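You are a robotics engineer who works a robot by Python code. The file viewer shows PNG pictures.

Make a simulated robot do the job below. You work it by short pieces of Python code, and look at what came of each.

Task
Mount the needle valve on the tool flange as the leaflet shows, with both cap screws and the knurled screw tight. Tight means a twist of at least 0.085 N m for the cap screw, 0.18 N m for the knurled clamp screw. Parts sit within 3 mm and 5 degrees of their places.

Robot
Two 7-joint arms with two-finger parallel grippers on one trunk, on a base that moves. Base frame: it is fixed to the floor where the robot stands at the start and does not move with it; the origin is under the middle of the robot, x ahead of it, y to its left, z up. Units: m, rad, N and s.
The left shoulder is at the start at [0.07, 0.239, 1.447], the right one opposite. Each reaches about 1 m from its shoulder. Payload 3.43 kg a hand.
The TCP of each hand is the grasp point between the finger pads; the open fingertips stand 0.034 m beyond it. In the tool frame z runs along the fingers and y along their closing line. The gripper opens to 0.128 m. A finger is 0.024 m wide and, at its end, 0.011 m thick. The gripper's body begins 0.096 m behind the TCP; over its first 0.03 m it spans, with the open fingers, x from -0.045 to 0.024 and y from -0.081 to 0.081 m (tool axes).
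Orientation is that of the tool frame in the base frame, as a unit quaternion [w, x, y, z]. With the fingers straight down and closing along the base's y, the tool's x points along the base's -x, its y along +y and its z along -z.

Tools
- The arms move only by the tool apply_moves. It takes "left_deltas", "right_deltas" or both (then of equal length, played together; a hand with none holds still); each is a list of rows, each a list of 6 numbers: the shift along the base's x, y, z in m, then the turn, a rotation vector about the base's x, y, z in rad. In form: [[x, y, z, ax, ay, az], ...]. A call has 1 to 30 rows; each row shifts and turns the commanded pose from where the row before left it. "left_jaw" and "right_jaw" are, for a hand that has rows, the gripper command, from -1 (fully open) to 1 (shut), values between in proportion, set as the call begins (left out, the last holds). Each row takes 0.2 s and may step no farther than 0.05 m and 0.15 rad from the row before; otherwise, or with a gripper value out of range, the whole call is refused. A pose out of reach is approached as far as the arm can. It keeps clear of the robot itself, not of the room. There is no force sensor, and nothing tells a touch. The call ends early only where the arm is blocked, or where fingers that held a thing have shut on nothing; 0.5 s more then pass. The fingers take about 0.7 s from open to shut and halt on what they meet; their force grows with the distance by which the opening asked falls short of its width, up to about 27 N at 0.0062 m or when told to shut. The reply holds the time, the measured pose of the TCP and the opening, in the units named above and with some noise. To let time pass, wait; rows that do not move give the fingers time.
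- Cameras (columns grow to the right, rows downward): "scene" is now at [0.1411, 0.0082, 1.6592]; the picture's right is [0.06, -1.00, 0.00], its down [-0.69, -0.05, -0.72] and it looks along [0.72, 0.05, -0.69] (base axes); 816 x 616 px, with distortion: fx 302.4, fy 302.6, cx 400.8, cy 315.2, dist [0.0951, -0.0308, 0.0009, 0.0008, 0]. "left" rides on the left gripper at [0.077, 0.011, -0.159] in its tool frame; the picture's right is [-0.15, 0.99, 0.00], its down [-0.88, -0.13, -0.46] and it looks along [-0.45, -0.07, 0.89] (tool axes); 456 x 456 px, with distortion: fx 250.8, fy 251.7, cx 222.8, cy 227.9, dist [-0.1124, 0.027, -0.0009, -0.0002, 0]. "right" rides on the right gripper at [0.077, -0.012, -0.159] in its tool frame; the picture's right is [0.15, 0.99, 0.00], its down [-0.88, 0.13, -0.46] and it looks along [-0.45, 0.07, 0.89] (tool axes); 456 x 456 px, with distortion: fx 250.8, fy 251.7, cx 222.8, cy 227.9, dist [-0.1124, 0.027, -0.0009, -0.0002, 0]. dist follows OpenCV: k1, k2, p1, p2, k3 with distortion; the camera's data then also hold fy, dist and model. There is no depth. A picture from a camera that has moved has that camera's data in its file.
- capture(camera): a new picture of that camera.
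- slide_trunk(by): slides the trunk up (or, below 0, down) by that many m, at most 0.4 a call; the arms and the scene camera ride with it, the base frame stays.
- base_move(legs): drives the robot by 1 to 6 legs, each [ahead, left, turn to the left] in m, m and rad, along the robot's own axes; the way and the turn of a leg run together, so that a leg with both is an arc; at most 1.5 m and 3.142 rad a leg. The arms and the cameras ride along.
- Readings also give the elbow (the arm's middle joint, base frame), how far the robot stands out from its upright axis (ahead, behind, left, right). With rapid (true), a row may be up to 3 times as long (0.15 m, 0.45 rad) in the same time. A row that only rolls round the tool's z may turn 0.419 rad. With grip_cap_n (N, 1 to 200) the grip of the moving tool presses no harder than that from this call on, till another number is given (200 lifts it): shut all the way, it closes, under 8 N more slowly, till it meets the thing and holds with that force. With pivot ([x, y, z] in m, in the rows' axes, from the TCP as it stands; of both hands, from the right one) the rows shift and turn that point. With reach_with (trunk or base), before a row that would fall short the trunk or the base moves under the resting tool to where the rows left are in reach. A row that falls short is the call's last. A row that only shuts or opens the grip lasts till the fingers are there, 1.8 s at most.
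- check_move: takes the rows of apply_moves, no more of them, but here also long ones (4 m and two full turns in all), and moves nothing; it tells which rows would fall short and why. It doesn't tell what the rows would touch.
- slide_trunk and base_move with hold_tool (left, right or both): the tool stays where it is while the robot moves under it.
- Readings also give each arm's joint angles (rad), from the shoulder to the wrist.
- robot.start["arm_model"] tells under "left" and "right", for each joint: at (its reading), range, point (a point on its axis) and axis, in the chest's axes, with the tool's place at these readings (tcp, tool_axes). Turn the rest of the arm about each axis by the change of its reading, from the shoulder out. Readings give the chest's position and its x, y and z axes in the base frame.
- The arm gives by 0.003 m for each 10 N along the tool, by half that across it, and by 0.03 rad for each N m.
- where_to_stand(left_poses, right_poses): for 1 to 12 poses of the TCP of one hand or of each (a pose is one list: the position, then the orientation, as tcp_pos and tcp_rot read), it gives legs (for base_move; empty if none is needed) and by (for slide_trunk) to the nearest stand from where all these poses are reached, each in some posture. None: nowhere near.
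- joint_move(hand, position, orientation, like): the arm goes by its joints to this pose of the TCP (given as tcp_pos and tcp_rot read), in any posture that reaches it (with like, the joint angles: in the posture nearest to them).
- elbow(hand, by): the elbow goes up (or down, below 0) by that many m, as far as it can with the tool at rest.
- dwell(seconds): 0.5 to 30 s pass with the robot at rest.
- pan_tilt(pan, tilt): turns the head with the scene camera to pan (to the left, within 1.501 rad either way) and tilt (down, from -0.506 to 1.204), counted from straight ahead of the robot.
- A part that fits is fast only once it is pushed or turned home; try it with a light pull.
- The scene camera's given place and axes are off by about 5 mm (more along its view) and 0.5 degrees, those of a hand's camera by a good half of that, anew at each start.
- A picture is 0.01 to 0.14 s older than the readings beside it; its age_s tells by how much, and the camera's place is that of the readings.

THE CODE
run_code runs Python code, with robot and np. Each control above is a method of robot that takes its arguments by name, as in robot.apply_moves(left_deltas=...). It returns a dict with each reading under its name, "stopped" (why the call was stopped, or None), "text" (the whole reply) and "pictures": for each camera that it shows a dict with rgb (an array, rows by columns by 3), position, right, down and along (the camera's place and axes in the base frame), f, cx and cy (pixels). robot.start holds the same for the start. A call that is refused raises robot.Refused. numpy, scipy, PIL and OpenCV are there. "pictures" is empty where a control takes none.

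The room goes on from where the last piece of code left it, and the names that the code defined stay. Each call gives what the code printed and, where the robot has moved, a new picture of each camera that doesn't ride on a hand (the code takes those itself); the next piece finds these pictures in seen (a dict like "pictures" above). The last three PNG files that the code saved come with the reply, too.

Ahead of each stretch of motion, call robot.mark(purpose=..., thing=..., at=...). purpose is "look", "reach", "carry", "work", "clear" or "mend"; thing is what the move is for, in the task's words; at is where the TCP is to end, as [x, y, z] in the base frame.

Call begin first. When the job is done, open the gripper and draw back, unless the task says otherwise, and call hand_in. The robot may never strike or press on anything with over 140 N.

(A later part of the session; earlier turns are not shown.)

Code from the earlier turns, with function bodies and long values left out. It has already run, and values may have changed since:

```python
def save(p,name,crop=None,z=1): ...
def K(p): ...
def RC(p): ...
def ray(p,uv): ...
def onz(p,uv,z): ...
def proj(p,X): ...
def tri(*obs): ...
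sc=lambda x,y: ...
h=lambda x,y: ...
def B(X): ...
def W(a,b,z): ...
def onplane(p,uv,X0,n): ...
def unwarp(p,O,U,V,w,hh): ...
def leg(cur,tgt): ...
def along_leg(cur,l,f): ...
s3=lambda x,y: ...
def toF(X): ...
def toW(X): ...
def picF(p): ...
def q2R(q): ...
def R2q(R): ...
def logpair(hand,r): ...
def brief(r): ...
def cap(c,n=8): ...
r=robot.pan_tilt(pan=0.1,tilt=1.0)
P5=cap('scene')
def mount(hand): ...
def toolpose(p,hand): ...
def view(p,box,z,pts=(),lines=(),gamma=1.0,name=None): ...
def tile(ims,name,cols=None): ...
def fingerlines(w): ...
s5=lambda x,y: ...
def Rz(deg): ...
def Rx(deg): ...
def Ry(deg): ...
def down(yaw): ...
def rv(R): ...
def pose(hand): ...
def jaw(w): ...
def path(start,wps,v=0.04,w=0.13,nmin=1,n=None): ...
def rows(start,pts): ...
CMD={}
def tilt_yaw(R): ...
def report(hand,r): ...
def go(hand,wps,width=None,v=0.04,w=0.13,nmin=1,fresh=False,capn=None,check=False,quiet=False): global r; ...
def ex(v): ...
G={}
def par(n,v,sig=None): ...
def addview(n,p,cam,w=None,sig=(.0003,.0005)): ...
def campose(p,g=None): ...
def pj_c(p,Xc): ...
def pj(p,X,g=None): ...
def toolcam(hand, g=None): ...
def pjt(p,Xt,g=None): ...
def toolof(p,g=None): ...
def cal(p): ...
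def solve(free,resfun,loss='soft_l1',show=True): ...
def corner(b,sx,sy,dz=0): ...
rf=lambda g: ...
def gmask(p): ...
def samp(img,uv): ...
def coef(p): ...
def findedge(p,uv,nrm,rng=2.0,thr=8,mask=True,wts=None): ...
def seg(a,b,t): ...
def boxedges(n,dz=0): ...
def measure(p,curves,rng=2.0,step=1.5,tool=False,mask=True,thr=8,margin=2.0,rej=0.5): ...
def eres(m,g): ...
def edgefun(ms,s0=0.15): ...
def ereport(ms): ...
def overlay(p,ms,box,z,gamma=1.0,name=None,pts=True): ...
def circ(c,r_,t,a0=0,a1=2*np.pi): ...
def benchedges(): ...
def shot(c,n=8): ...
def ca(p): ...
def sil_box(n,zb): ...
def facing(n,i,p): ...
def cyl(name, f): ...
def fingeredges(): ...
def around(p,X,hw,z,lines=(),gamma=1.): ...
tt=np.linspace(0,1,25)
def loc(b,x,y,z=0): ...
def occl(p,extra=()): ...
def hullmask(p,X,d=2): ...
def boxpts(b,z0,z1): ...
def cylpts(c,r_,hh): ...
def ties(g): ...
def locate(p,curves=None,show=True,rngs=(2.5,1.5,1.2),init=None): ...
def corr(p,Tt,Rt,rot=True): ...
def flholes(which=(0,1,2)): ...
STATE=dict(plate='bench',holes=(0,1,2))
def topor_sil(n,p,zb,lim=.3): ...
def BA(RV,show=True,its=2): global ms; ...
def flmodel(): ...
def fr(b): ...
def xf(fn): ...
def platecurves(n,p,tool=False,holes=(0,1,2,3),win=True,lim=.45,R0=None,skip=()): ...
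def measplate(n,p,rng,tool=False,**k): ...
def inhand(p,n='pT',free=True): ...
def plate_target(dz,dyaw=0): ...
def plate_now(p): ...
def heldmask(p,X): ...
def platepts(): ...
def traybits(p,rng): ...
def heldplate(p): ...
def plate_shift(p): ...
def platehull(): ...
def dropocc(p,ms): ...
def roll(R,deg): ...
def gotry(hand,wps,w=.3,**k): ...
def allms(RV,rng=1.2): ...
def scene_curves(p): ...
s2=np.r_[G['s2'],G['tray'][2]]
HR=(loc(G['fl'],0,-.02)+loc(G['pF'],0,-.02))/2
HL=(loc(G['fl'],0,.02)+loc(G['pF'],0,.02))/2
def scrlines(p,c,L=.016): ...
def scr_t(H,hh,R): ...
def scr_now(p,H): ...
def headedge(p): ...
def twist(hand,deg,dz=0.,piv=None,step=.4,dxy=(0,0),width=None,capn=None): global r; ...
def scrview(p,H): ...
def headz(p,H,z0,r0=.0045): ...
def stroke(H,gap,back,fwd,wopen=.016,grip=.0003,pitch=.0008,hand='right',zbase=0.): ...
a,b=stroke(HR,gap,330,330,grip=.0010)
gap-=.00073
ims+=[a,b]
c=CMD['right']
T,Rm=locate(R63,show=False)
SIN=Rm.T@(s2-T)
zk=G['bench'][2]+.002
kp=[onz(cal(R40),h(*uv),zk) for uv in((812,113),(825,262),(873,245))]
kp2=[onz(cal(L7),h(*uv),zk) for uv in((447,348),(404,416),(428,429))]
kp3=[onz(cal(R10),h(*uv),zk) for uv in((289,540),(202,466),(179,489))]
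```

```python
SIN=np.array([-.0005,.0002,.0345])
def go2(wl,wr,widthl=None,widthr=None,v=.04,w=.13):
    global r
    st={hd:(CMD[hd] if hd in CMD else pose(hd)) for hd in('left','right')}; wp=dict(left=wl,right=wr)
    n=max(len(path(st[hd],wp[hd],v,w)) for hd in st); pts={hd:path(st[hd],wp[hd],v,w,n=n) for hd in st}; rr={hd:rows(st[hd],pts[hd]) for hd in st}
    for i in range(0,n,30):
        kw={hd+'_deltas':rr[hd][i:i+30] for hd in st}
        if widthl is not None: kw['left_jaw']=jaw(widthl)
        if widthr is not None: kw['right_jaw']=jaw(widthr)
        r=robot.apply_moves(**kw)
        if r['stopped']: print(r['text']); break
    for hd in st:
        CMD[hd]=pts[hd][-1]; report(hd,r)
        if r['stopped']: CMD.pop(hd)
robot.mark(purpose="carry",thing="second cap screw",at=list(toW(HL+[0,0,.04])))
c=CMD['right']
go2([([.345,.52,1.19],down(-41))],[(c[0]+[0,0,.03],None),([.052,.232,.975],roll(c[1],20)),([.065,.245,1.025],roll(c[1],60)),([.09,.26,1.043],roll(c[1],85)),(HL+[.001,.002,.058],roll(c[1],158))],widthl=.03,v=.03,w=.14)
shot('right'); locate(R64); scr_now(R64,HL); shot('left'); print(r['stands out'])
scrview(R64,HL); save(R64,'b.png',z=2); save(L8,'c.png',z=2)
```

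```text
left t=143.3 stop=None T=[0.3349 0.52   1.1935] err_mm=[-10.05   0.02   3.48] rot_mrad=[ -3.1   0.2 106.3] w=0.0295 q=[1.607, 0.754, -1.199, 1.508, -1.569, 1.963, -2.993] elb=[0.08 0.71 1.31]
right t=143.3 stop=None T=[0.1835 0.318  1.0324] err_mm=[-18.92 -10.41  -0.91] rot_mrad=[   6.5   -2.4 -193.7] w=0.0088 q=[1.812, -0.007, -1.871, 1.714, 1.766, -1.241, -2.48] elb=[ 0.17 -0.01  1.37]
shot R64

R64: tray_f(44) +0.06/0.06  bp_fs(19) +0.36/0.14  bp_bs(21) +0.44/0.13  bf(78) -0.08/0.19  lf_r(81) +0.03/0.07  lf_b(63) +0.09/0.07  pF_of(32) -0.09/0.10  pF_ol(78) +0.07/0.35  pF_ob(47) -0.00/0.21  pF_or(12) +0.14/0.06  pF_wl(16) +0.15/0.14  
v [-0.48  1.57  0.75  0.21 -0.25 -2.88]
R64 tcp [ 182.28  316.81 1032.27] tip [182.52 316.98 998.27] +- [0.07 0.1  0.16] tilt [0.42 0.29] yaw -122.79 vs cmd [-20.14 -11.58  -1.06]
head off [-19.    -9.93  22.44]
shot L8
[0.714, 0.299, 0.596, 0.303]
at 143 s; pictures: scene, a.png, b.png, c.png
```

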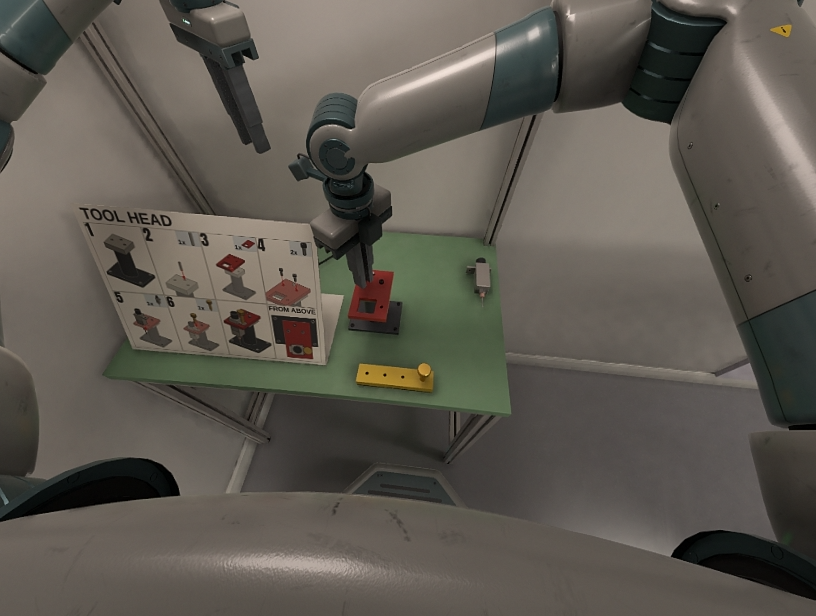

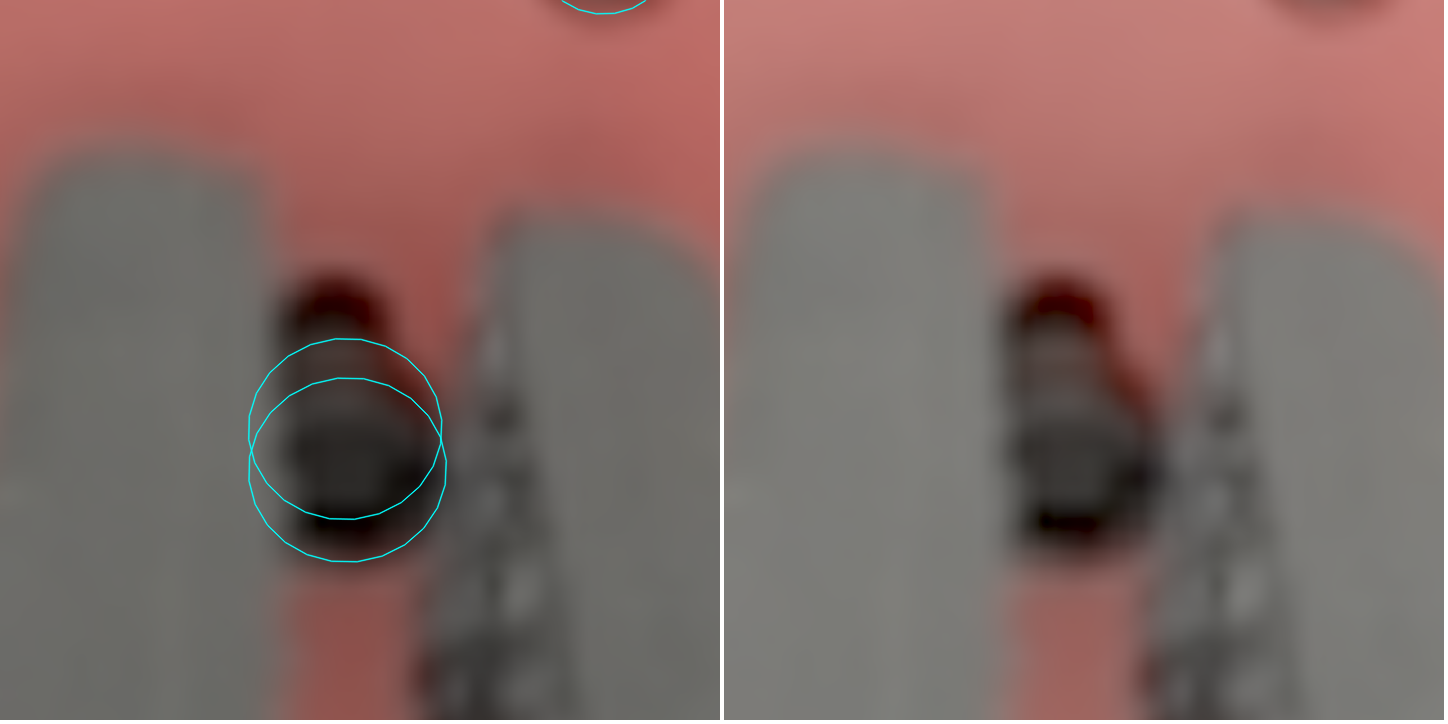

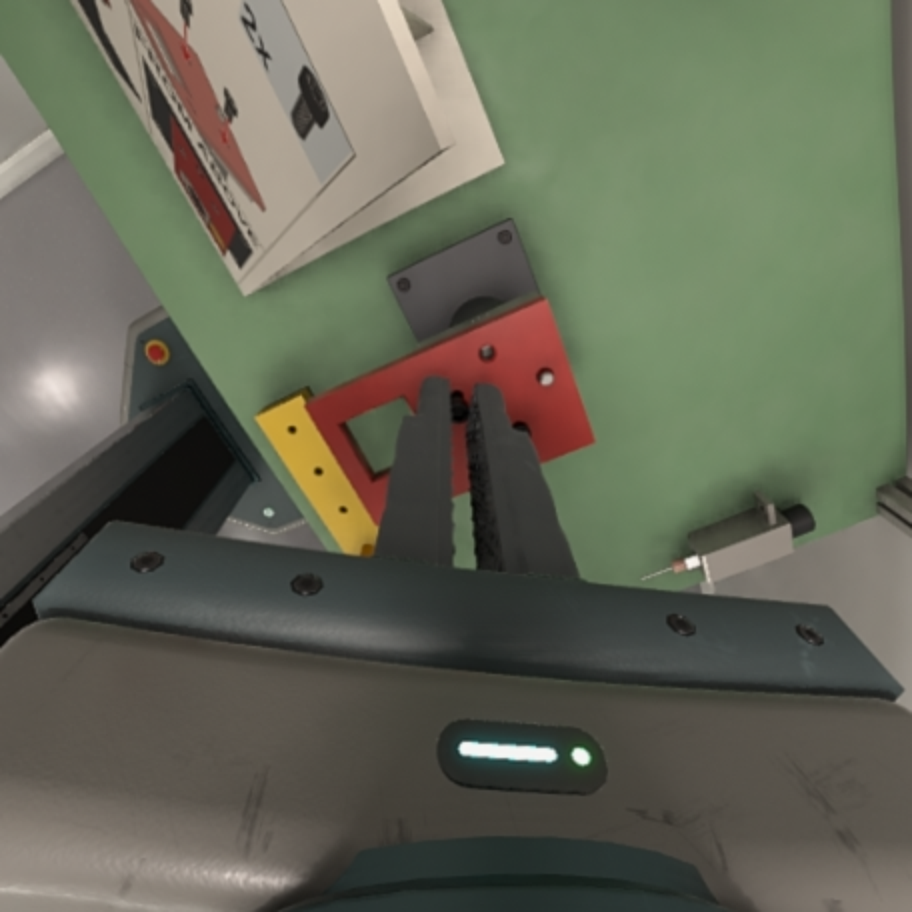

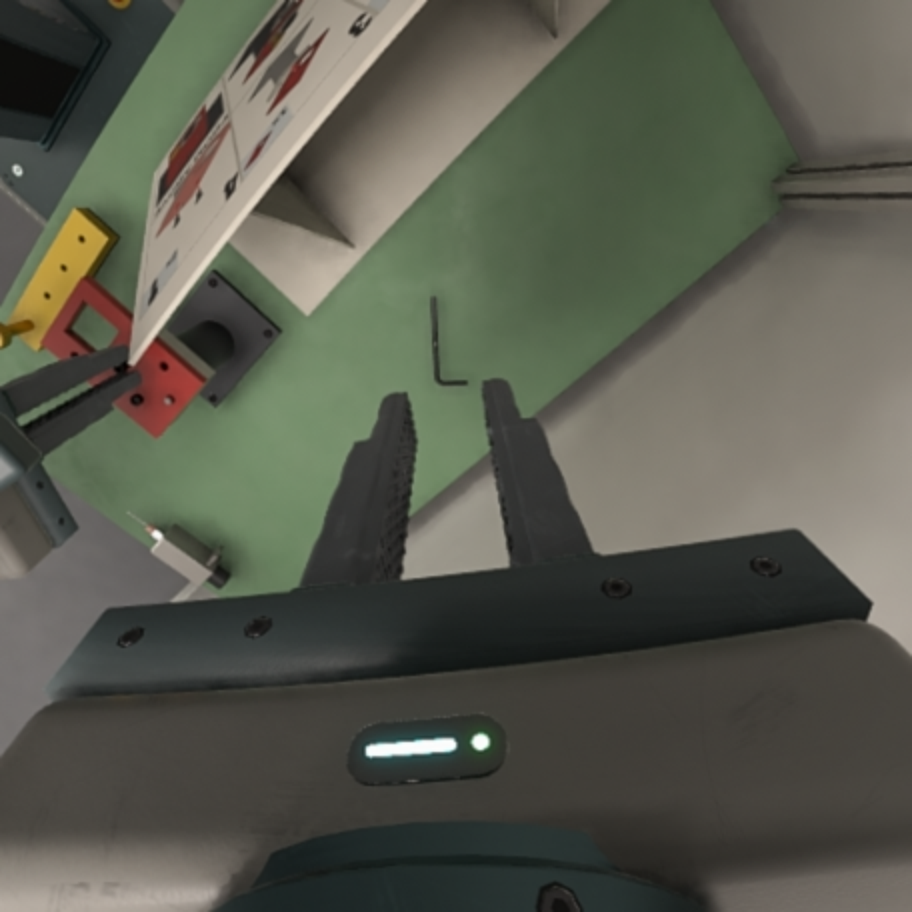

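```python
print(r['text'][-400:]); print([k for k in r])
locate(L8)
print('corner',tri((cal(L7),h(215,291)),(cal(L8),h(131,363)),(cal(R64),h(441,149))))
print('corner2',tri((cal(L7),h(217,294)),(cal(L8),h(135,364)),(cal(R64),h(453,145))))
CMD['left']=pose('left'); CMD['right']=toolof(R64); R64['cmd']=CMD['right']
SIN=np.array([-.0003,.0002,.0345]); Rt=down(250)
go('right',[corr(R64,*scr_t(HL,.0185,Rt))],v=.01); shot('right'); locate(R65,show=False); scr_now(R65,HL)
tile([view(R65,(215,180,245,215),20,gamma=.6,lines=scrlines(R65,SIN)+[pj(R65,circ(HL,.0035,tt))]),view(R65,(215,180,245,215),20,gamma=.5),view(R64,(215,160,260,215),13,gamma=.6,lines=scrlines(R64,SIN)+[pj(R64,circ(HL,.0035,tt))])],'a.png')
```

```text
n about the tool's z of: [0.0, -5.934]
right joints allow a turn about the tool's z of: [4.712, -0.524]
trunk travel left (down, up): [-0.758, 0.182]
robot x, y, heading: [0.5129, 0.5867, -1.246]
stands out: [0.714, 0.299, 0.596, 0.303]
chest position: [0.5172, 0.5808, 1.2784]
chest axes: [[0.3228, -0.9464, -0.0045], [0.9464, 0.3228, -0.0015], [0.0028, -0.0038, 1.0]]
head pan, tilt: [0.099, 1.002]
['stopped', 'text', 'clock', 'left_tcp_pos', 'left_tcp_rot', 'left_gripper_width', 'left_joint angles', 'left_elbow', 'left hand out of reach, approached as far as the arm can', 'right_tcp_pos', 'right_tcp_rot', 'right_gripper_width', 'right_joint angles', 'right_elbow', "left joints allow a turn about the tool's z of", "right joints allow a turn about the tool's z of", 'trunk travel left (down, up)', 'robot x, y, heading', 'stands out', 'chest position', 'chest axes', 'head pan, tilt', 'pictures']

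L8: tray_f(35) +0.13/0.06  tray_l(12) -0.03/0.06  tray_b(10) +0.12/0.05  bp_ls(28) -0.07/0.08  bf(96) +0.01/0.17  lf_r(34) +0.08/0.04  lf_b(65) -0.01/0.06  pF_of(23) -0.05/0.09  pF_ol(38) +0.06/0.12  pF_or(27) +0.04/0.16  pF_wl(12) +0.23/0.08  pF_wb(6) -0.04/0.35  
v [-0.84  1.24 -1.19 -0.13  1.11 -5.2 ]
L8 tcp [ 334.97  519.22 1195.03] tip [ 334.95  519.07 1161.03] +- [0.25 0.42 0.36] tilt [-0.04 -0.24] yaw -34.63 vs cmd [-10.03  -0.78   5.03]
corner (array([0.2121, 0.397 , 1.1021]), [[-1.1, -0.3], [0.4, -0.6], [1.7, -1.7]])
corner2 (array([0.214 , 0.3969, 1.1005]), [[-1.0, -0.3], [0.5, -0.4], [0.9, -1.4]])
right t=144.6 stop=None T=[0.2014 0.3275 1.0286] err_mm=[0.06 0.73 0.23] rot_mrad=[-2.1  1.2 -2.6] w=0.0088 q=[1.775, -0.026, -1.85, 1.621, 1.765, -1.283, -2.763] elb=[0.17 0.   1.36]
shot R65
R65 tcp [ 202.26  326.34 1028.23] tip [202.21 326.37 994.23] +- [0.06 0.1  0.14] tilt [-0.07  0.05] yaw -110.28 vs cmd [ 0.92 -0.39 -0.09]
head off [ 0.88 -0.36 18.41]
at 145 s; pictures: scene, a.png
```

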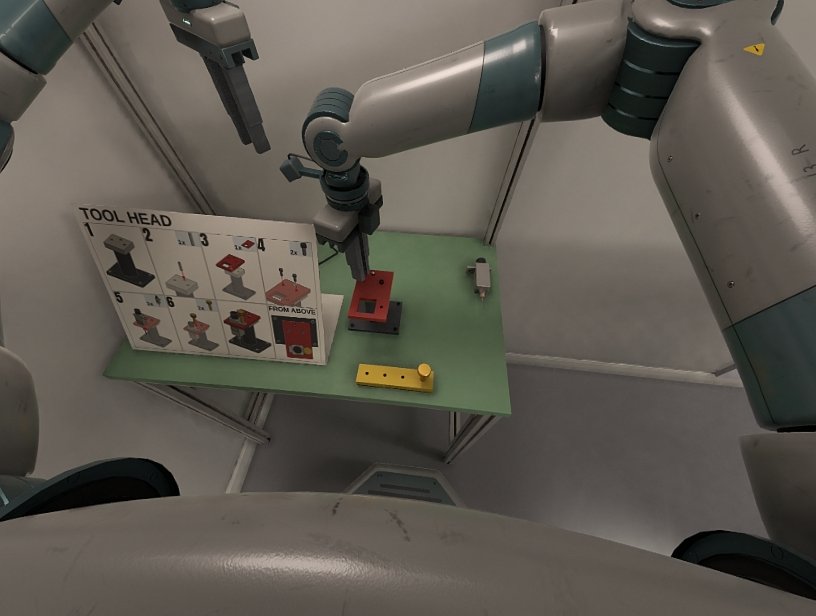

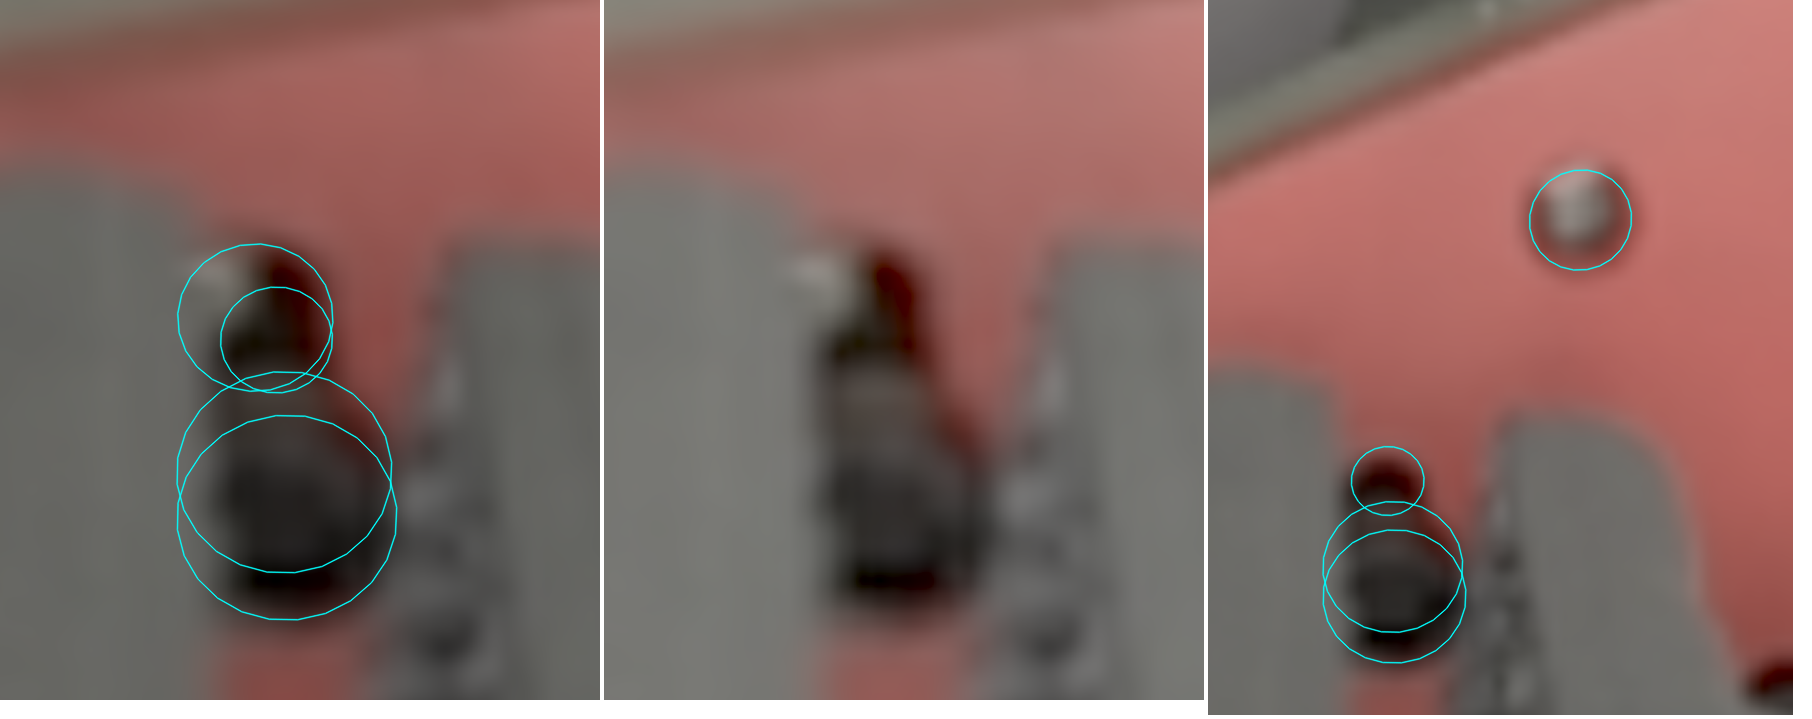

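```python
_report=report
def report(hand,r):
    o=_report(hand,r)
    ks=[k for k in r if 'reach' in k or 'short' in k or 'block' in k]
    if ks: print('SHORT:',{k:r[k] for k in ks}); r['stopped']=r['stopped'] or 'short'; raise RuntimeError('move fell short')
    if r['stopped']: raise RuntimeError('stopped')
    return o
go('right',[corr(R65,*scr_t(HL,.017,Rt),rot=False),corr(R65,*scr_t(HL,.0095,Rt),rot=False)],v=.003); shot('right',4); locate(R66,show=False); scr_now(R66,HL)
scrview(R66,HL)
```

```text
right t=145.9 stop=None T=[0.2021 0.3279 1.0201] err_mm=[1.72 0.82 0.65] rot_mrad=[-1.3 -0.4 -3.2] w=0.0088 q=[1.761, -0.028, -1.857, 1.621, 1.751, -1.274, -2.759] elb=[0.17 0.   1.35]
shot R66
R66 tcp [ 201.89  326.39 1019.93] tip [201.87 326.46 985.93] +- [0.06 0.1  0.15] tilt [-0.03  0.11] yaw -110.09 vs cmd [ 1.47 -0.74  0.51]
head off [ 0.53 -0.28 10.1 ]
at 146 s; pictures: scene, a.png
```

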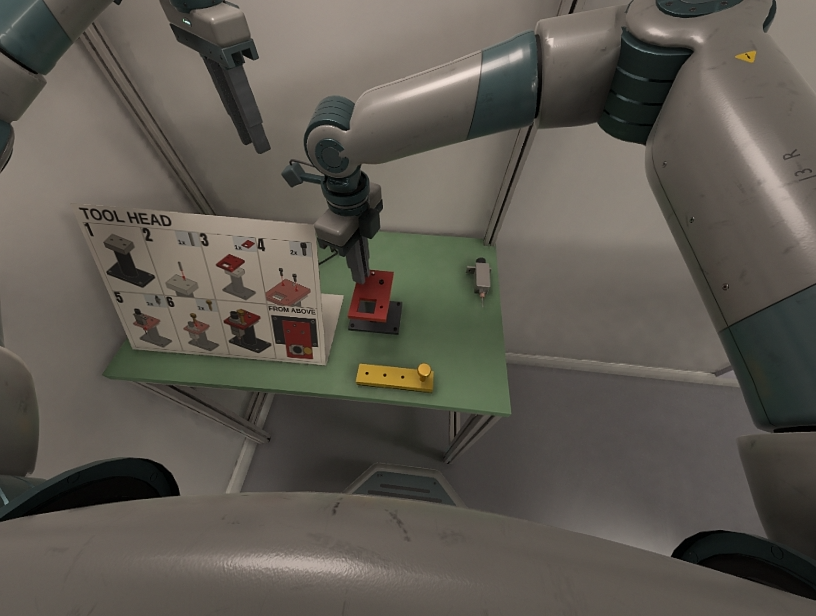

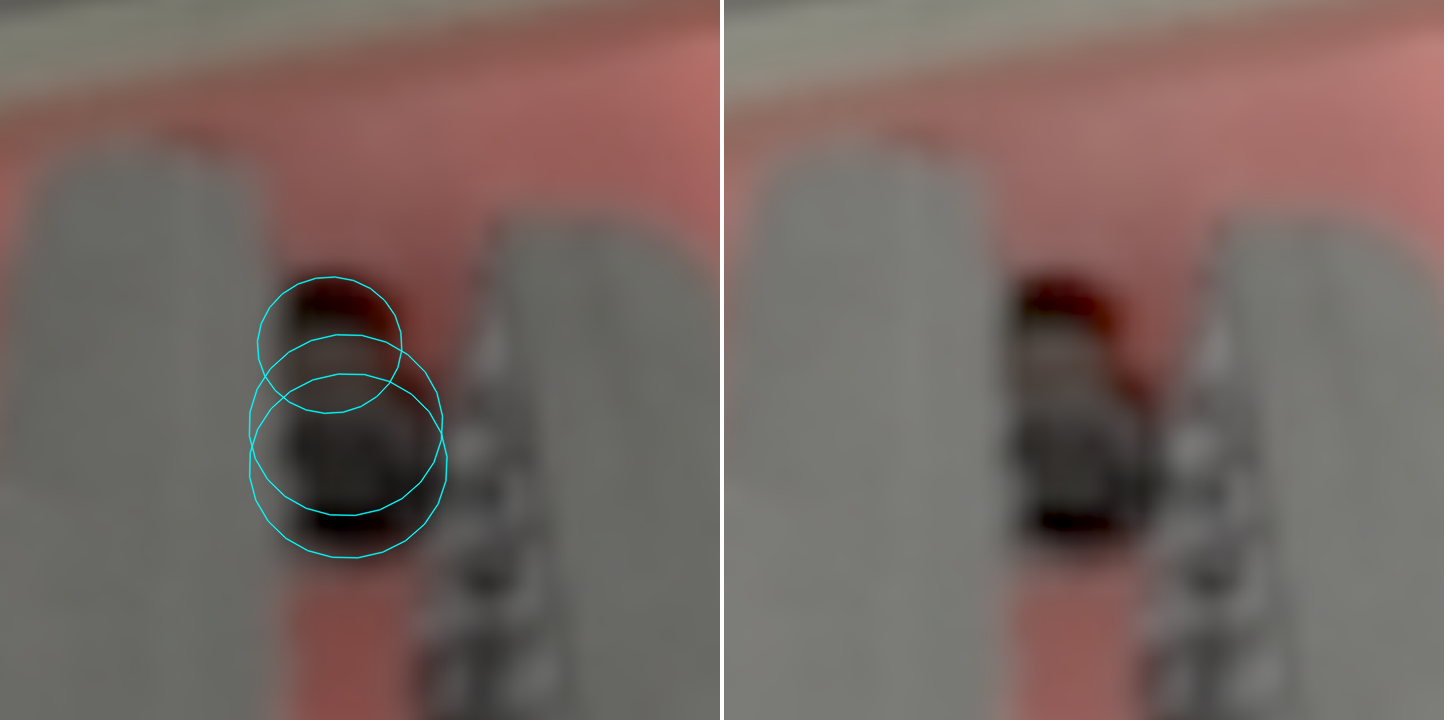

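```python
robot.mark(purpose="work",thing="second cap screw",at=list(toW(HL+[0,0,.036])))
go('right',[corr(R66,*scr_t(HL,.0038,Rt),rot=False)],v=.003); shot('right',4); locate(R67,show=False); d=scr_now(R67,HL)
if np.hypot(d[0],d[1])<.0008:
    twist('right',-325,dz=-.0006,piv=SIN,step=.35); shot('right',4); locate(R68); scr_now(R68,HL)
    go('right',[(CMD['right'][0]+[0,0,.0032],None)],v=.002); shot('right',4); locate(R69,show=False); scr_now(R69,HL)
    scrview(R69,HL); save(R69,'b.png',z=2)
```

```text
right t=147.1 stop=None T=[0.2019 0.3268 1.0148] err_mm=[ 2.05 -0.71  1.64] rot_mrad=[-6.   1.6 -2.8] w=0.0088 q=[1.766, -0.037, -1.873, 1.618, 1.759, -1.262, -2.763] elb=[0.17 0.   1.35]
shot R67
R67 tcp [ 201.43  326.35 1014.62] tip [201.39 326.33 980.62] +- [0.06 0.1  0.14] tilt [-0.06 -0.03] yaw -110.12 vs cmd [ 1.56 -1.12  1.5 ]
head off [ 0.05 -0.4   4.79]
right t=151.3 stop=None T=[0.2017 0.3285 1.0135] err_mm=[1.98 1.15 1.  ] rot_mrad=[-6.4  3.9 -5.3] w=0.0088 q=[2.032, -0.171, -2.206, 1.618, 2.114, -0.916, 2.765] elb=[0.13 0.06 1.44]
shot R68

R68: tray_f(58) +0.08/0.08  tray_l(19) -0.13/0.10  tray_b(70) -0.05/0.12  bp_fs(23) +0.36/0.19  bp_bs(21) +0.28/0.13  bf(89) -0.14/0.18  lf_r(88) +0.02/0.12  pF_of(50) +0.06/0.17  pF_ol(57) +0.09/0.18  pF_or(44) -0.13/0.11  pF_wl(25) -0.06/0.13  pF_wb(22) +0.10/0.18  
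v [-1.08  2.41  0.38  3.37  1.57 -4.06]
R68 tcp [ 201.47  326.64 1013.88] tip [201.29 326.53 979.88] +- [0.06 0.09 0.17] tilt [-0.3  -0.19] yaw -75.08 vs cmd [ 1.79 -0.71  1.36]
head off [ 0.14 -0.09  4.06]
right t=152.0 stop=None T=[0.2021 0.3269 1.014 ] err_mm=[ 2.38 -0.42 -1.77] rot_mrad=[-4.1  3.7 -4. ] w=0.0088 q=[2.033, -0.168, -2.206, 1.623, 2.112, -0.913, 2.765] elb=[0.13 0.06 1.45]
shot R69
R69 tcp [ 201.45  326.64 1013.8 ] tip [201.26 326.54 979.8 ] +- [0.06 0.1  0.16] tilt [-0.32 -0.16] yaw -75.13 vs cmd [ 1.77 -0.72 -1.92]
head off [ 0.1  -0.08  3.97]
at 152 s; pictures: scene, a.png, b.png
```

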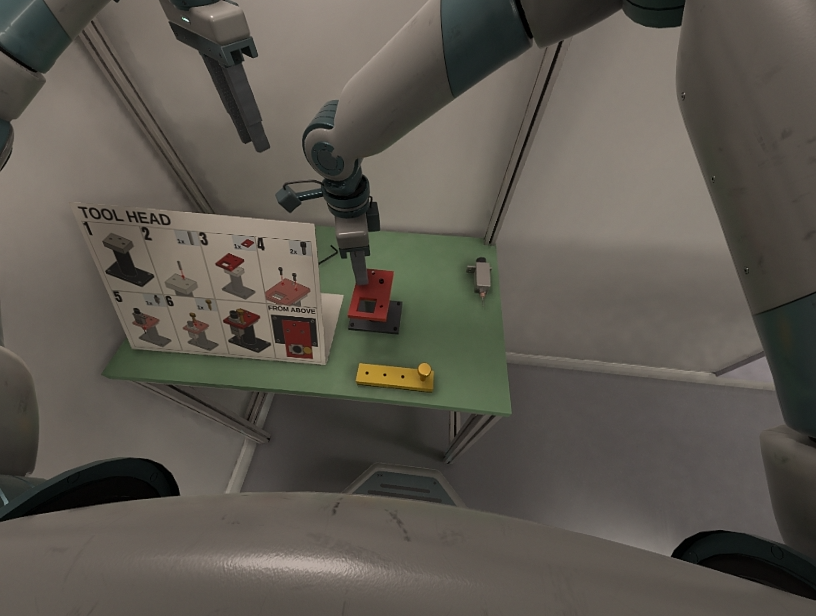

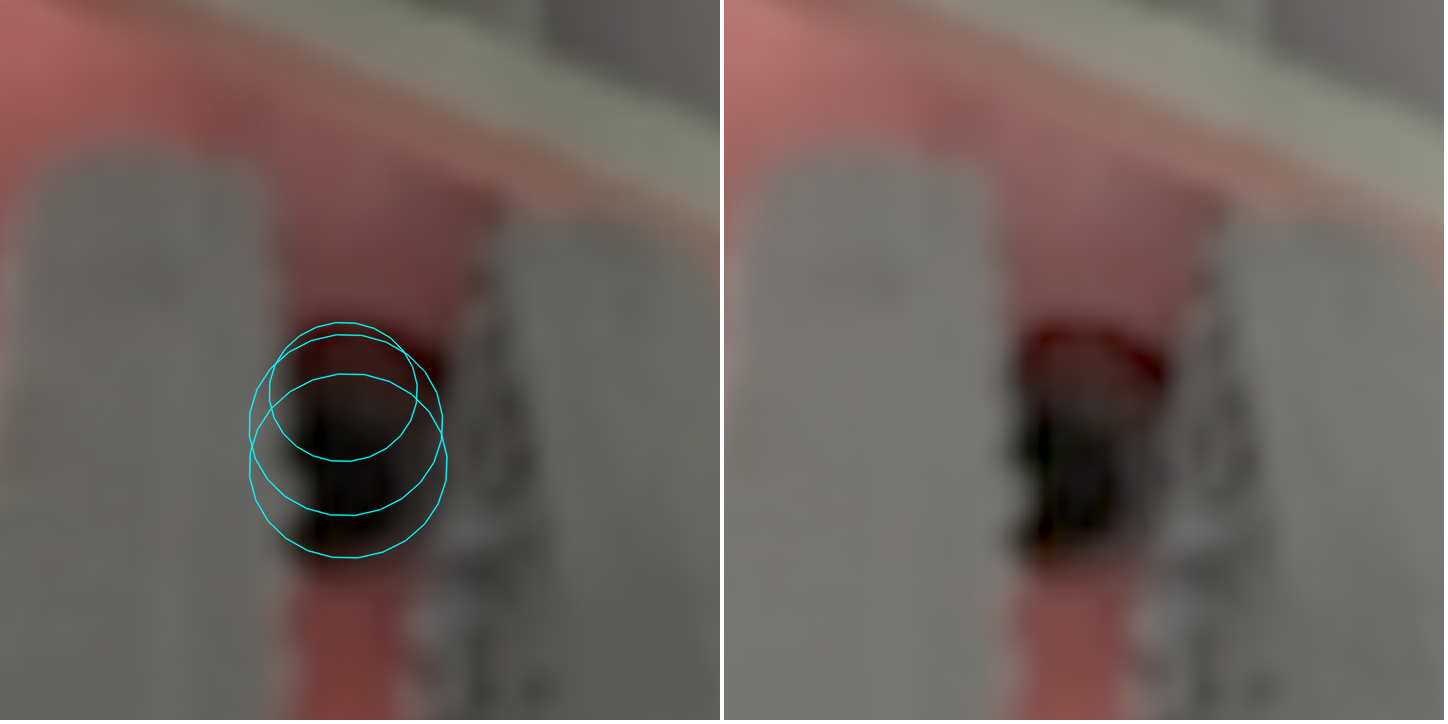

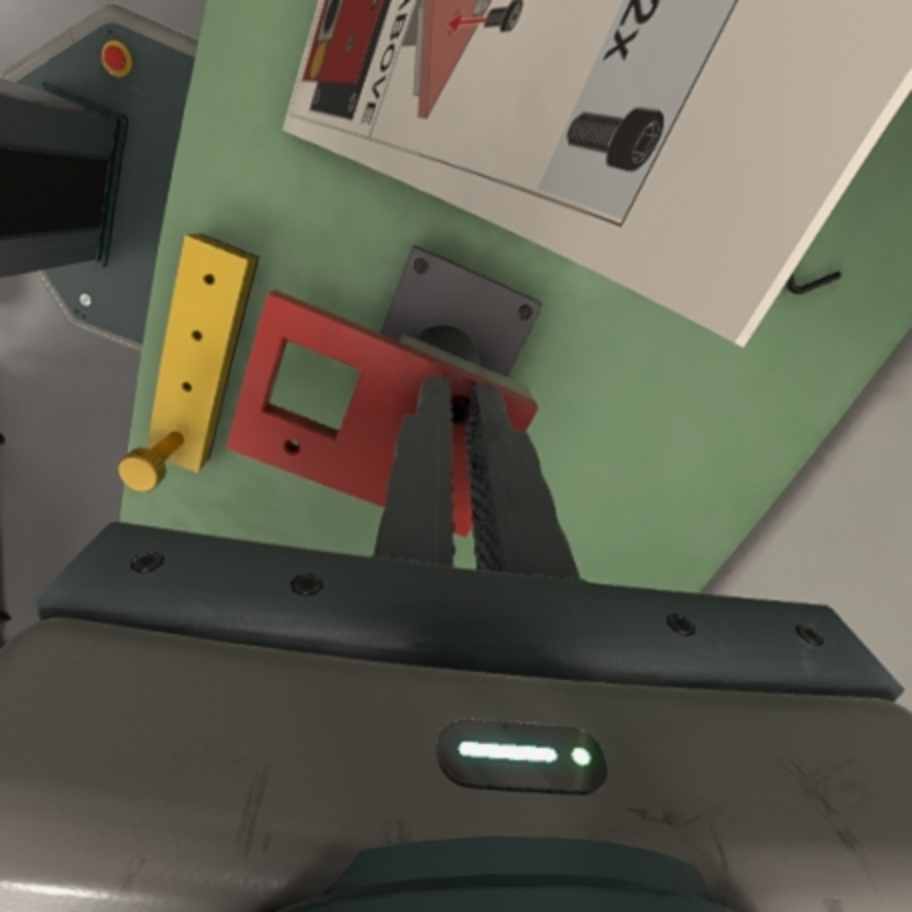

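```python
print('corner',tri((cal(L7),h(215,291)),(cal(L8),h(131,363)),(cal(R69),h(737,343)),(cal(P5),s5(139,96))))
OFF=np.array([.0015,-.0008,0.]); gap=.004; HL2=HL+[.0001,0,0]
def stroke(H,gap,back,fwd,wopen=.016,grip=.0005,pitch=.0008,hand='right',zbase=0.,mintip=.002,capn=None):
    global OFF
    c=CMD[hand]; want=H+[0,0,zbase+max(gap+grip,mintip)+.034]; tgt=want-OFF
    go(hand,[(np.r_[c[0][:2],min(tgt[2],c[0][2]+.001)],None)],width=wopen)
    d=tgt-CMD[hand][0]; twist(hand,back,dz=d[2],dxy=d[:2],step=.41)
    a0=shot(hand,4); T0,_=locate(a0,show=False); new=T0-CMD[hand][0]
    assert np.linalg.norm(new-OFF)<.003
    OFF=OFF+.7*(new-OFF)
    go(hand,[(want-OFF,None)],width=0,capn=capn); w0=r[hand+'_gripper_width']
    a=shot(hand,4); Ta,_=locate(a,show=False)
    twist(hand,-fwd,dz=-min(pitch*fwd/360,max(gap,0)),step=.41)
    b=shot(hand,4); Tb,_=locate(b,show=False)
    print('>>> tip gap',round((Ta[2]-.034-H[2])*1e3,2),'->',round((Tb[2]-.034-H[2])*1e3,2),'adv',round((Ta[2]-Tb[2])*1e3,2),'w',w0,r[hand+'_gripper_width'])
    return a0,b
ims=[]
for i in range(3):
    a,b=stroke(HL2,gap,328 if i==0 else 332,332); gap-=.00074; ims+=[a]
tile([view(p,(217,188,243,216),18,gamma=.5) for p in ims],'a.png',4)
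```

```text
corner (array([0.2129, 0.3971, 1.103 ]), [[-1.1, 0.5], [0.5, 0.0], [-0.7, -2.4], [-0.2, 0.0]])
right t=153.0 stop=None T=[0.2023 0.3274 1.014 ] err_mm=[2.62 0.04 0.21] rot_mrad=[-2.9 -4.3 -1.6] w=0.0162 q=[2.037, -0.169, -2.206, 1.625, 2.107, -0.911, 2.768] elb=[0.13 0.06 1.45]
right t=156.6 stop=None T=[0.1994 0.3278 1.0145] err_mm=[-0.67  0.61  0.68] rot_mrad=[-7.6  1.8 -0.7] w=0.0162 q=[1.689, -0.017, -1.775, 1.62, 1.679, -1.367, -2.798] elb=[ 0.18 -0.    1.32]
shot R70
R70 tcp [ 200.65  327.08 1014.62] tip [200.62 326.94 980.62] +- [0.06 0.1  0.14] tilt [-0.04 -0.23] yaw -107.32 vs cmd [ 0.62 -0.1   0.79]
right t=157.2 stop=None T=[0.2011 0.3292 1.0135] err_mm=[0.43 2.54 0.21] rot_mrad=[-7.   1.5 -0.2] w=0.0082 q=[1.689, -0.016, -1.775, 1.62, 1.679, -1.367, -2.8] elb=[ 0.18 -0.01  1.32]
shot R71
R71 tcp [ 201.7   327.14 1014.77] tip [201.63 326.98 980.77] +- [0.05 0.1  0.14] tilt [-0.12 -0.27] yaw -106.92 vs cmd [1.07 0.45 1.5 ]
right t=161.0 stop=None T=[0.2005 0.3282 1.0138] err_mm=[-0.17  1.5   1.27] rot_mrad=[-2.3 -0.8 -6.5] w=0.0082 q=[2.026, -0.164, -2.201, 1.623, 2.1, -0.916, 2.841] elb=[0.13 0.05 1.44]
shot R72
R72 tcp [ 201.33  326.96 1014.2 ] tip [201.3  327.06 980.2 ] +- [0.07 0.11 0.19] tilt [-0.05  0.16] yaw -79.13 vs cmd [0.69 0.27 1.66]
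>>> tip gap 5.45 -> 4.87 adv 0.58 w 0.0082 0.0082
right t=161.8 stop=None T=[0.2016 0.3274 1.0129] err_mm=[0.94 0.75 0.32] rot_mrad=[-2.5  2.  -8.3] w=0.0164 q=[2.023, -0.162, -2.203, 1.62, 2.101, -0.918, 2.841] elb=[0.13 0.06 1.44]
right t=165.4 stop=None T=[0.2022 0.3275 1.0122] err_mm=[ 1.58  0.78 -0.31] rot_mrad=[-6.2  2.4 -2.7] w=0.0164 q=[1.676, -0.014, -1.77, 1.616, 1.667, -1.37, -2.8] elb=[ 0.18 -0.    1.32]
shot R73
R73 tcp [ 201.69  326.69 1012.25] tip [201.57 326.58 978.25] +- [0.06 0.1  0.13] tilt [-0.19 -0.2 ] yaw -107.33 vs cmd [ 1.05  0.   -0.29]
right t=166.6 stop=None T=[0.2019 0.3274 1.0122] err_mm=[ 1.38  0.88 -0.89] rot_mrad=[-6.1  3.  -2.2] w=0.0091 q=[1.676, -0.014, -1.77, 1.618, 1.667, -1.372, -2.798] elb=[ 0.18 -0.01  1.32]
shot R74
R74 tcp [ 201.51  326.71 1012.17] tip [201.39 326.61 978.17] +- [0.06 0.1  0.14] tilt [-0.2  -0.17] yaw -107.03 vs cmd [ 0.99  0.24 -0.95]
right t=170.2 stop=None T=[0.2018 0.3272 1.0114] err_mm=[ 1.24  0.73 -0.99] rot_mrad=[-6.9  1.2 -3.2] w=0.009 q=[2.011, -0.159, -2.187, 1.62, 2.077, -0.934, 2.854] elb=[0.14 0.05 1.44]
shot R75
R75 tcp [ 201.5   326.76 1011.66] tip [201.36 326.75 977.66] +- [0.06 0.11 0.19] tilt [-0.24 -0.02] yaw -78.85 vs cmd [ 0.99  0.29 -0.73]
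>>> tip gap 2.85 -> 2.33 adv 0.51 w 0.0091 0.009
right t=171.3 stop=None T=[0.203  0.327  1.0138] err_mm=[2.45 0.52 1.42] rot_mrad=[-7.6  2.4 -6.5] w=0.0159 q=[2.011, -0.157, -2.185, 1.614, 2.08, -0.939, 2.85] elb=[0.14 0.05 1.44]
right t=174.9 stop=None T=[0.2006 0.3277 1.012 ] err_mm=[ 0.09  1.22 -0.4 ] rot_mrad=[-4.3  4.9 -2.4] w=0.0159 q=[1.67, -0.01, -1.763, 1.62, 1.662, -1.377, -2.798] elb=[ 0.18 -0.    1.31]
shot R76
R76 tcp [ 201.53  325.98 1011.65] tip [201.4  325.98 977.65] +- [0.06 0.09 0.14] tilt [-0.23  0.  ] yaw -107.41 vs cmd [ 1.02 -0.49 -0.73]
right t=176.1 stop=None T=[0.2002 0.3281 1.0111] err_mm=[-0.34  1.34 -1.75] rot_mrad=[-6.3  4.5  0.1] w=0.0087 q=[1.67, -0.012, -1.763, 1.618, 1.663, -1.379, -2.801] elb=[ 0.18 -0.01  1.32]
shot R77
R77 tcp [ 201.34  326.25 1011.81] tip [201.22 326.12 977.81] +- [0.06 0.1  0.14] tilt [-0.2  -0.22] yaw -106.89 vs cmd [ 0.83 -0.5  -1.06]
right t=179.6 stop=None T=[0.2014 0.3273 1.0118] err_mm=[ 0.85  0.5  -0.36] rot_mrad=[-9.  -1.1 -6.4] w=0.0087 q=[2.012, -0.162, -2.19, 1.62, 2.077, -0.934, 2.857] elb=[0.14 0.05 1.44]
shot R78
R78 tcp [ 201.53  326.4  1011.47] tip [201.49 326.26 977.47] +- [0.06 0.11 0.19] tilt [-0.07 -0.23] yaw -78.98 vs cmd [ 1.02 -0.36 -0.66]
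>>> tip gap 2.48 -> 2.14 adv 0.34 w 0.0087 0.0087
at 180 s; pictures: scene, a.png
```

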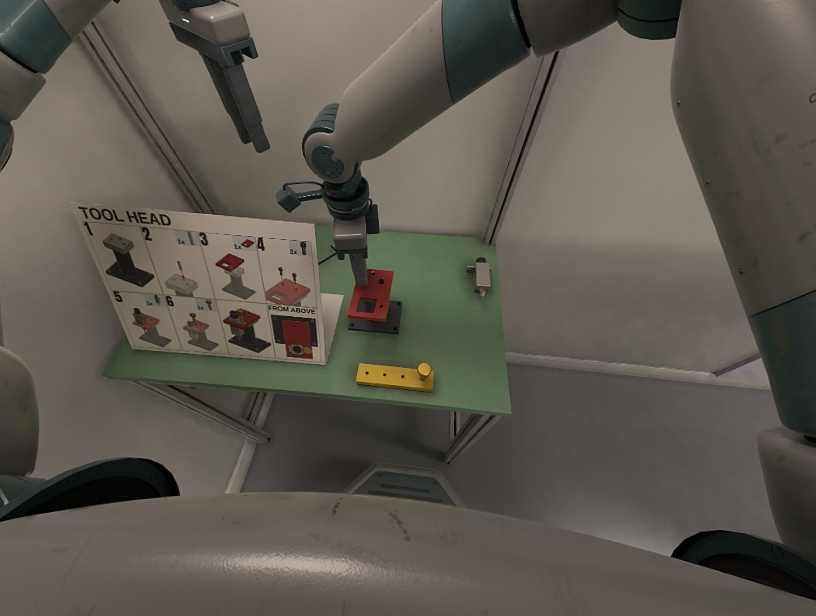

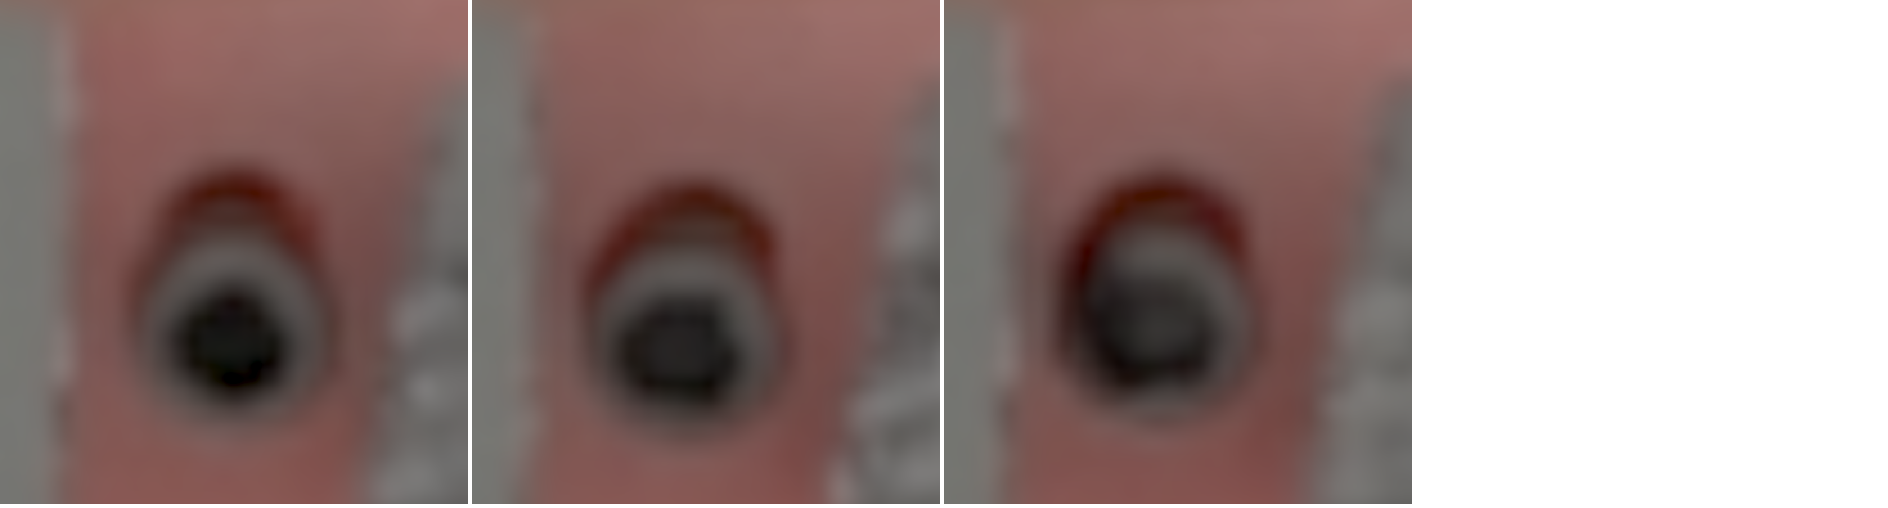

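```python
for i in range(3):
    a,b=stroke(HL2,gap,332,332,mintip=.0016); gap-=.00074; ims+=[a]
print(gap)
tile([view(p,(217,188,243,216),18,gamma=.5) for p in ims],'a.png',3)
```

```text
right t=181.1 stop=None T=[0.2005 0.328  1.0126] err_mm=[0.02 1.29 0.49] rot_mrad=[-3.8  0.7 -0.2] w=0.0165 q=[2.012, -0.157, -2.185, 1.621, 2.075, -0.934, 2.852] elb=[0.14 0.05 1.44]
right t=184.7 stop=None T=[0.2019 0.3286 1.0106] err_mm=[ 1.36  1.89 -1.49] rot_mrad=[-7.1  1.3 -4.9] w=0.0165 q=[1.672, -0.014, -1.765, 1.616, 1.663, -1.379, -2.794] elb=[ 0.18 -0.    1.32]
shot R79
R79 tcp [ 201.76  326.85 1011.75] tip [201.7  326.67 977.75] +- [0.06 0.09 0.13] tilt [-0.09 -0.31] yaw -107.44 vs cmd [ 1.25  0.1  -0.38]
right t=185.3 stop=None T=[0.2008 0.3274 1.0122] err_mm=[0.46 0.99 0.2 ] rot_mrad=[-7.7  5.5 -5.4] w=0.0088 q=[1.672, -0.014, -1.765, 1.614, 1.663, -1.379, -2.798] elb=[ 0.18 -0.    1.32]
shot R80
R80 tcp [ 201.64  327.04 1011.52] tip [201.49 326.92 977.52] +- [0.05 0.09 0.14] tilt [-0.24 -0.2 ] yaw -107.16 vs cmd [ 1.29  0.61 -0.51]
right t=188.9 stop=None T=[0.201  0.3281 1.0093] err_mm=[ 0.61  1.7  -1.99] rot_mrad=[-7.2  0.2 -4.7] w=0.0088 q=[1.991, -0.15, -2.168, 1.618, 2.047, -0.955, 2.871] elb=[0.14 0.05 1.43]
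shot R81
R81 tcp [ 201.36  327.08 1010.78] tip [201.29 327.02 976.78] +- [0.06 0.11 0.19] tilt [-0.12 -0.09] yaw -78.98 vs cmd [ 1.02  0.66 -0.51]
>>> tip gap 2.19 -> 1.46 adv 0.74 w 0.0088 0.0088
right t=189.5 stop=None T=[0.202  0.3273 1.0105] err_mm=[ 1.61  0.9  -0.82] rot_mrad=[-8.2  2.3 -8.5] w=0.0157 q=[1.99, -0.15, -2.168, 1.614, 2.049, -0.958, 2.871] elb=[0.14 0.05 1.43]
right t=193.2 stop=None T=[0.2014 0.3288 1.0109] err_mm=[ 1.08  2.36 -0.44] rot_mrad=[-9.2  1.4 -1.9] w=0.0157 q=[1.667, -0.014, -1.766, 1.614, 1.658, -1.377, -2.798] elb=[ 0.18 -0.    1.31]
shot R82
R82 tcp [ 202.02  327.27 1010.41] tip [201.98 327.11 976.41] +- [0.06 0.09 0.13] tilt [-0.07 -0.26] yaw -107.16 vs cmd [ 1.67  0.84 -0.95]
right t=193.8 stop=None T=[0.201  0.3287 1.0109] err_mm=[ 0.98  2.85 -0.79] rot_mrad=[-9.6  1.5 -1.8] w=0.0086 q=[1.667, -0.014, -1.766, 1.616, 1.658, -1.377, -2.796] elb=[ 0.18 -0.    1.31]
shot R83
R83 tcp [ 201.48  327.03 1010.49] tip [201.45 326.87 976.49] +- [0.06 0.09 0.14] tilt [-0.05 -0.28] yaw -107.04 vs cmd [ 1.48  1.23 -1.22]
right t=197.4 stop=None T=[0.2007 0.3268 1.0097] err_mm=[ 0.69  1.   -1.27] rot_mrad=[-0.6  4.5 -4.5] w=0.0088 q=[1.979, -0.138, -2.154, 1.62, 2.032, -0.963, 2.875] elb=[0.14 0.05 1.43]
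shot R84
R84 tcp [ 201.52  326.61 1010.47] tip [201.34 326.79 976.47] +- [0.06 0.11 0.19] tilt [-0.29  0.3 ] yaw -78.93 vs cmd [ 1.52  0.81 -0.51]
>>> tip gap 1.17 -> 1.15 adv 0.02 w 0.0086 0.0088
right t=198.2 stop=None T=[0.2015 0.3264 1.01  ] err_mm=[ 1.52  0.59 -1.73] rot_mrad=[-2.1  1.5 -1.5] w=0.0158 q=[1.979, -0.138, -2.154, 1.621, 2.028, -0.965, 2.875] elb=[0.15 0.04 1.43]
right t=201.8 stop=None T=[0.2012 0.3267 1.0104] err_mm=[ 1.24  0.89 -1.31] rot_mrad=[-8.1  0.6 -4.2] w=0.0158 q=[1.676, -0.012, -1.772, 1.621, 1.663, -1.372, -2.793] elb=[ 0.17 -0.    1.31]
shot R85
R85 tcp [ 201.05  326.01 1010.09] tip [201.04 325.86 976.09] +- [0.06 0.09 0.13] tilt [-0.03 -0.25] yaw -107.36 vs cmd [ 1.06  0.2  -1.63]
right t=202.4 stop=None T=[0.2013 0.3273 1.0092] err_mm=[ 1.02  1.26 -3.07] rot_mrad=[-9.4  1.5 -5.8] w=0.0082 q=[1.676, -0.016, -1.77, 1.618, 1.665, -1.374, -2.796] elb=[ 0.18 -0.    1.31]
shot R86
R86 tcp [ 201.26  325.91 1010.17] tip [201.21 325.68 976.17] +- [0.05 0.09 0.14] tilt [-0.08 -0.38] yaw -107.11 vs cmd [ 0.93 -0.16 -2.13]
right t=206.0 stop=None T=[0.2002 0.3274 1.0114] err_mm=[-0.13  1.3  -0.6 ] rot_mrad=[-8.7  0.2 -2.6] w=0.0089 q=[1.969, -0.134, -2.135, 1.62, 2.007, -0.988, 2.89] elb=[0.15 0.04 1.43]
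shot R87
R87 tcp [ 201.38  327.01 1010.65] tip [201.4  326.94 976.65] +- [0.06 0.11 0.19] tilt [ 0.04 -0.11] yaw -78.6 vs cmd [ 1.05  0.94 -1.36]
>>> tip gap 0.85 -> 1.32 adv -0.48 w 0.0082 0.0089
-0.0004400000000000003
at 206 s; pictures: scene, a.png
```

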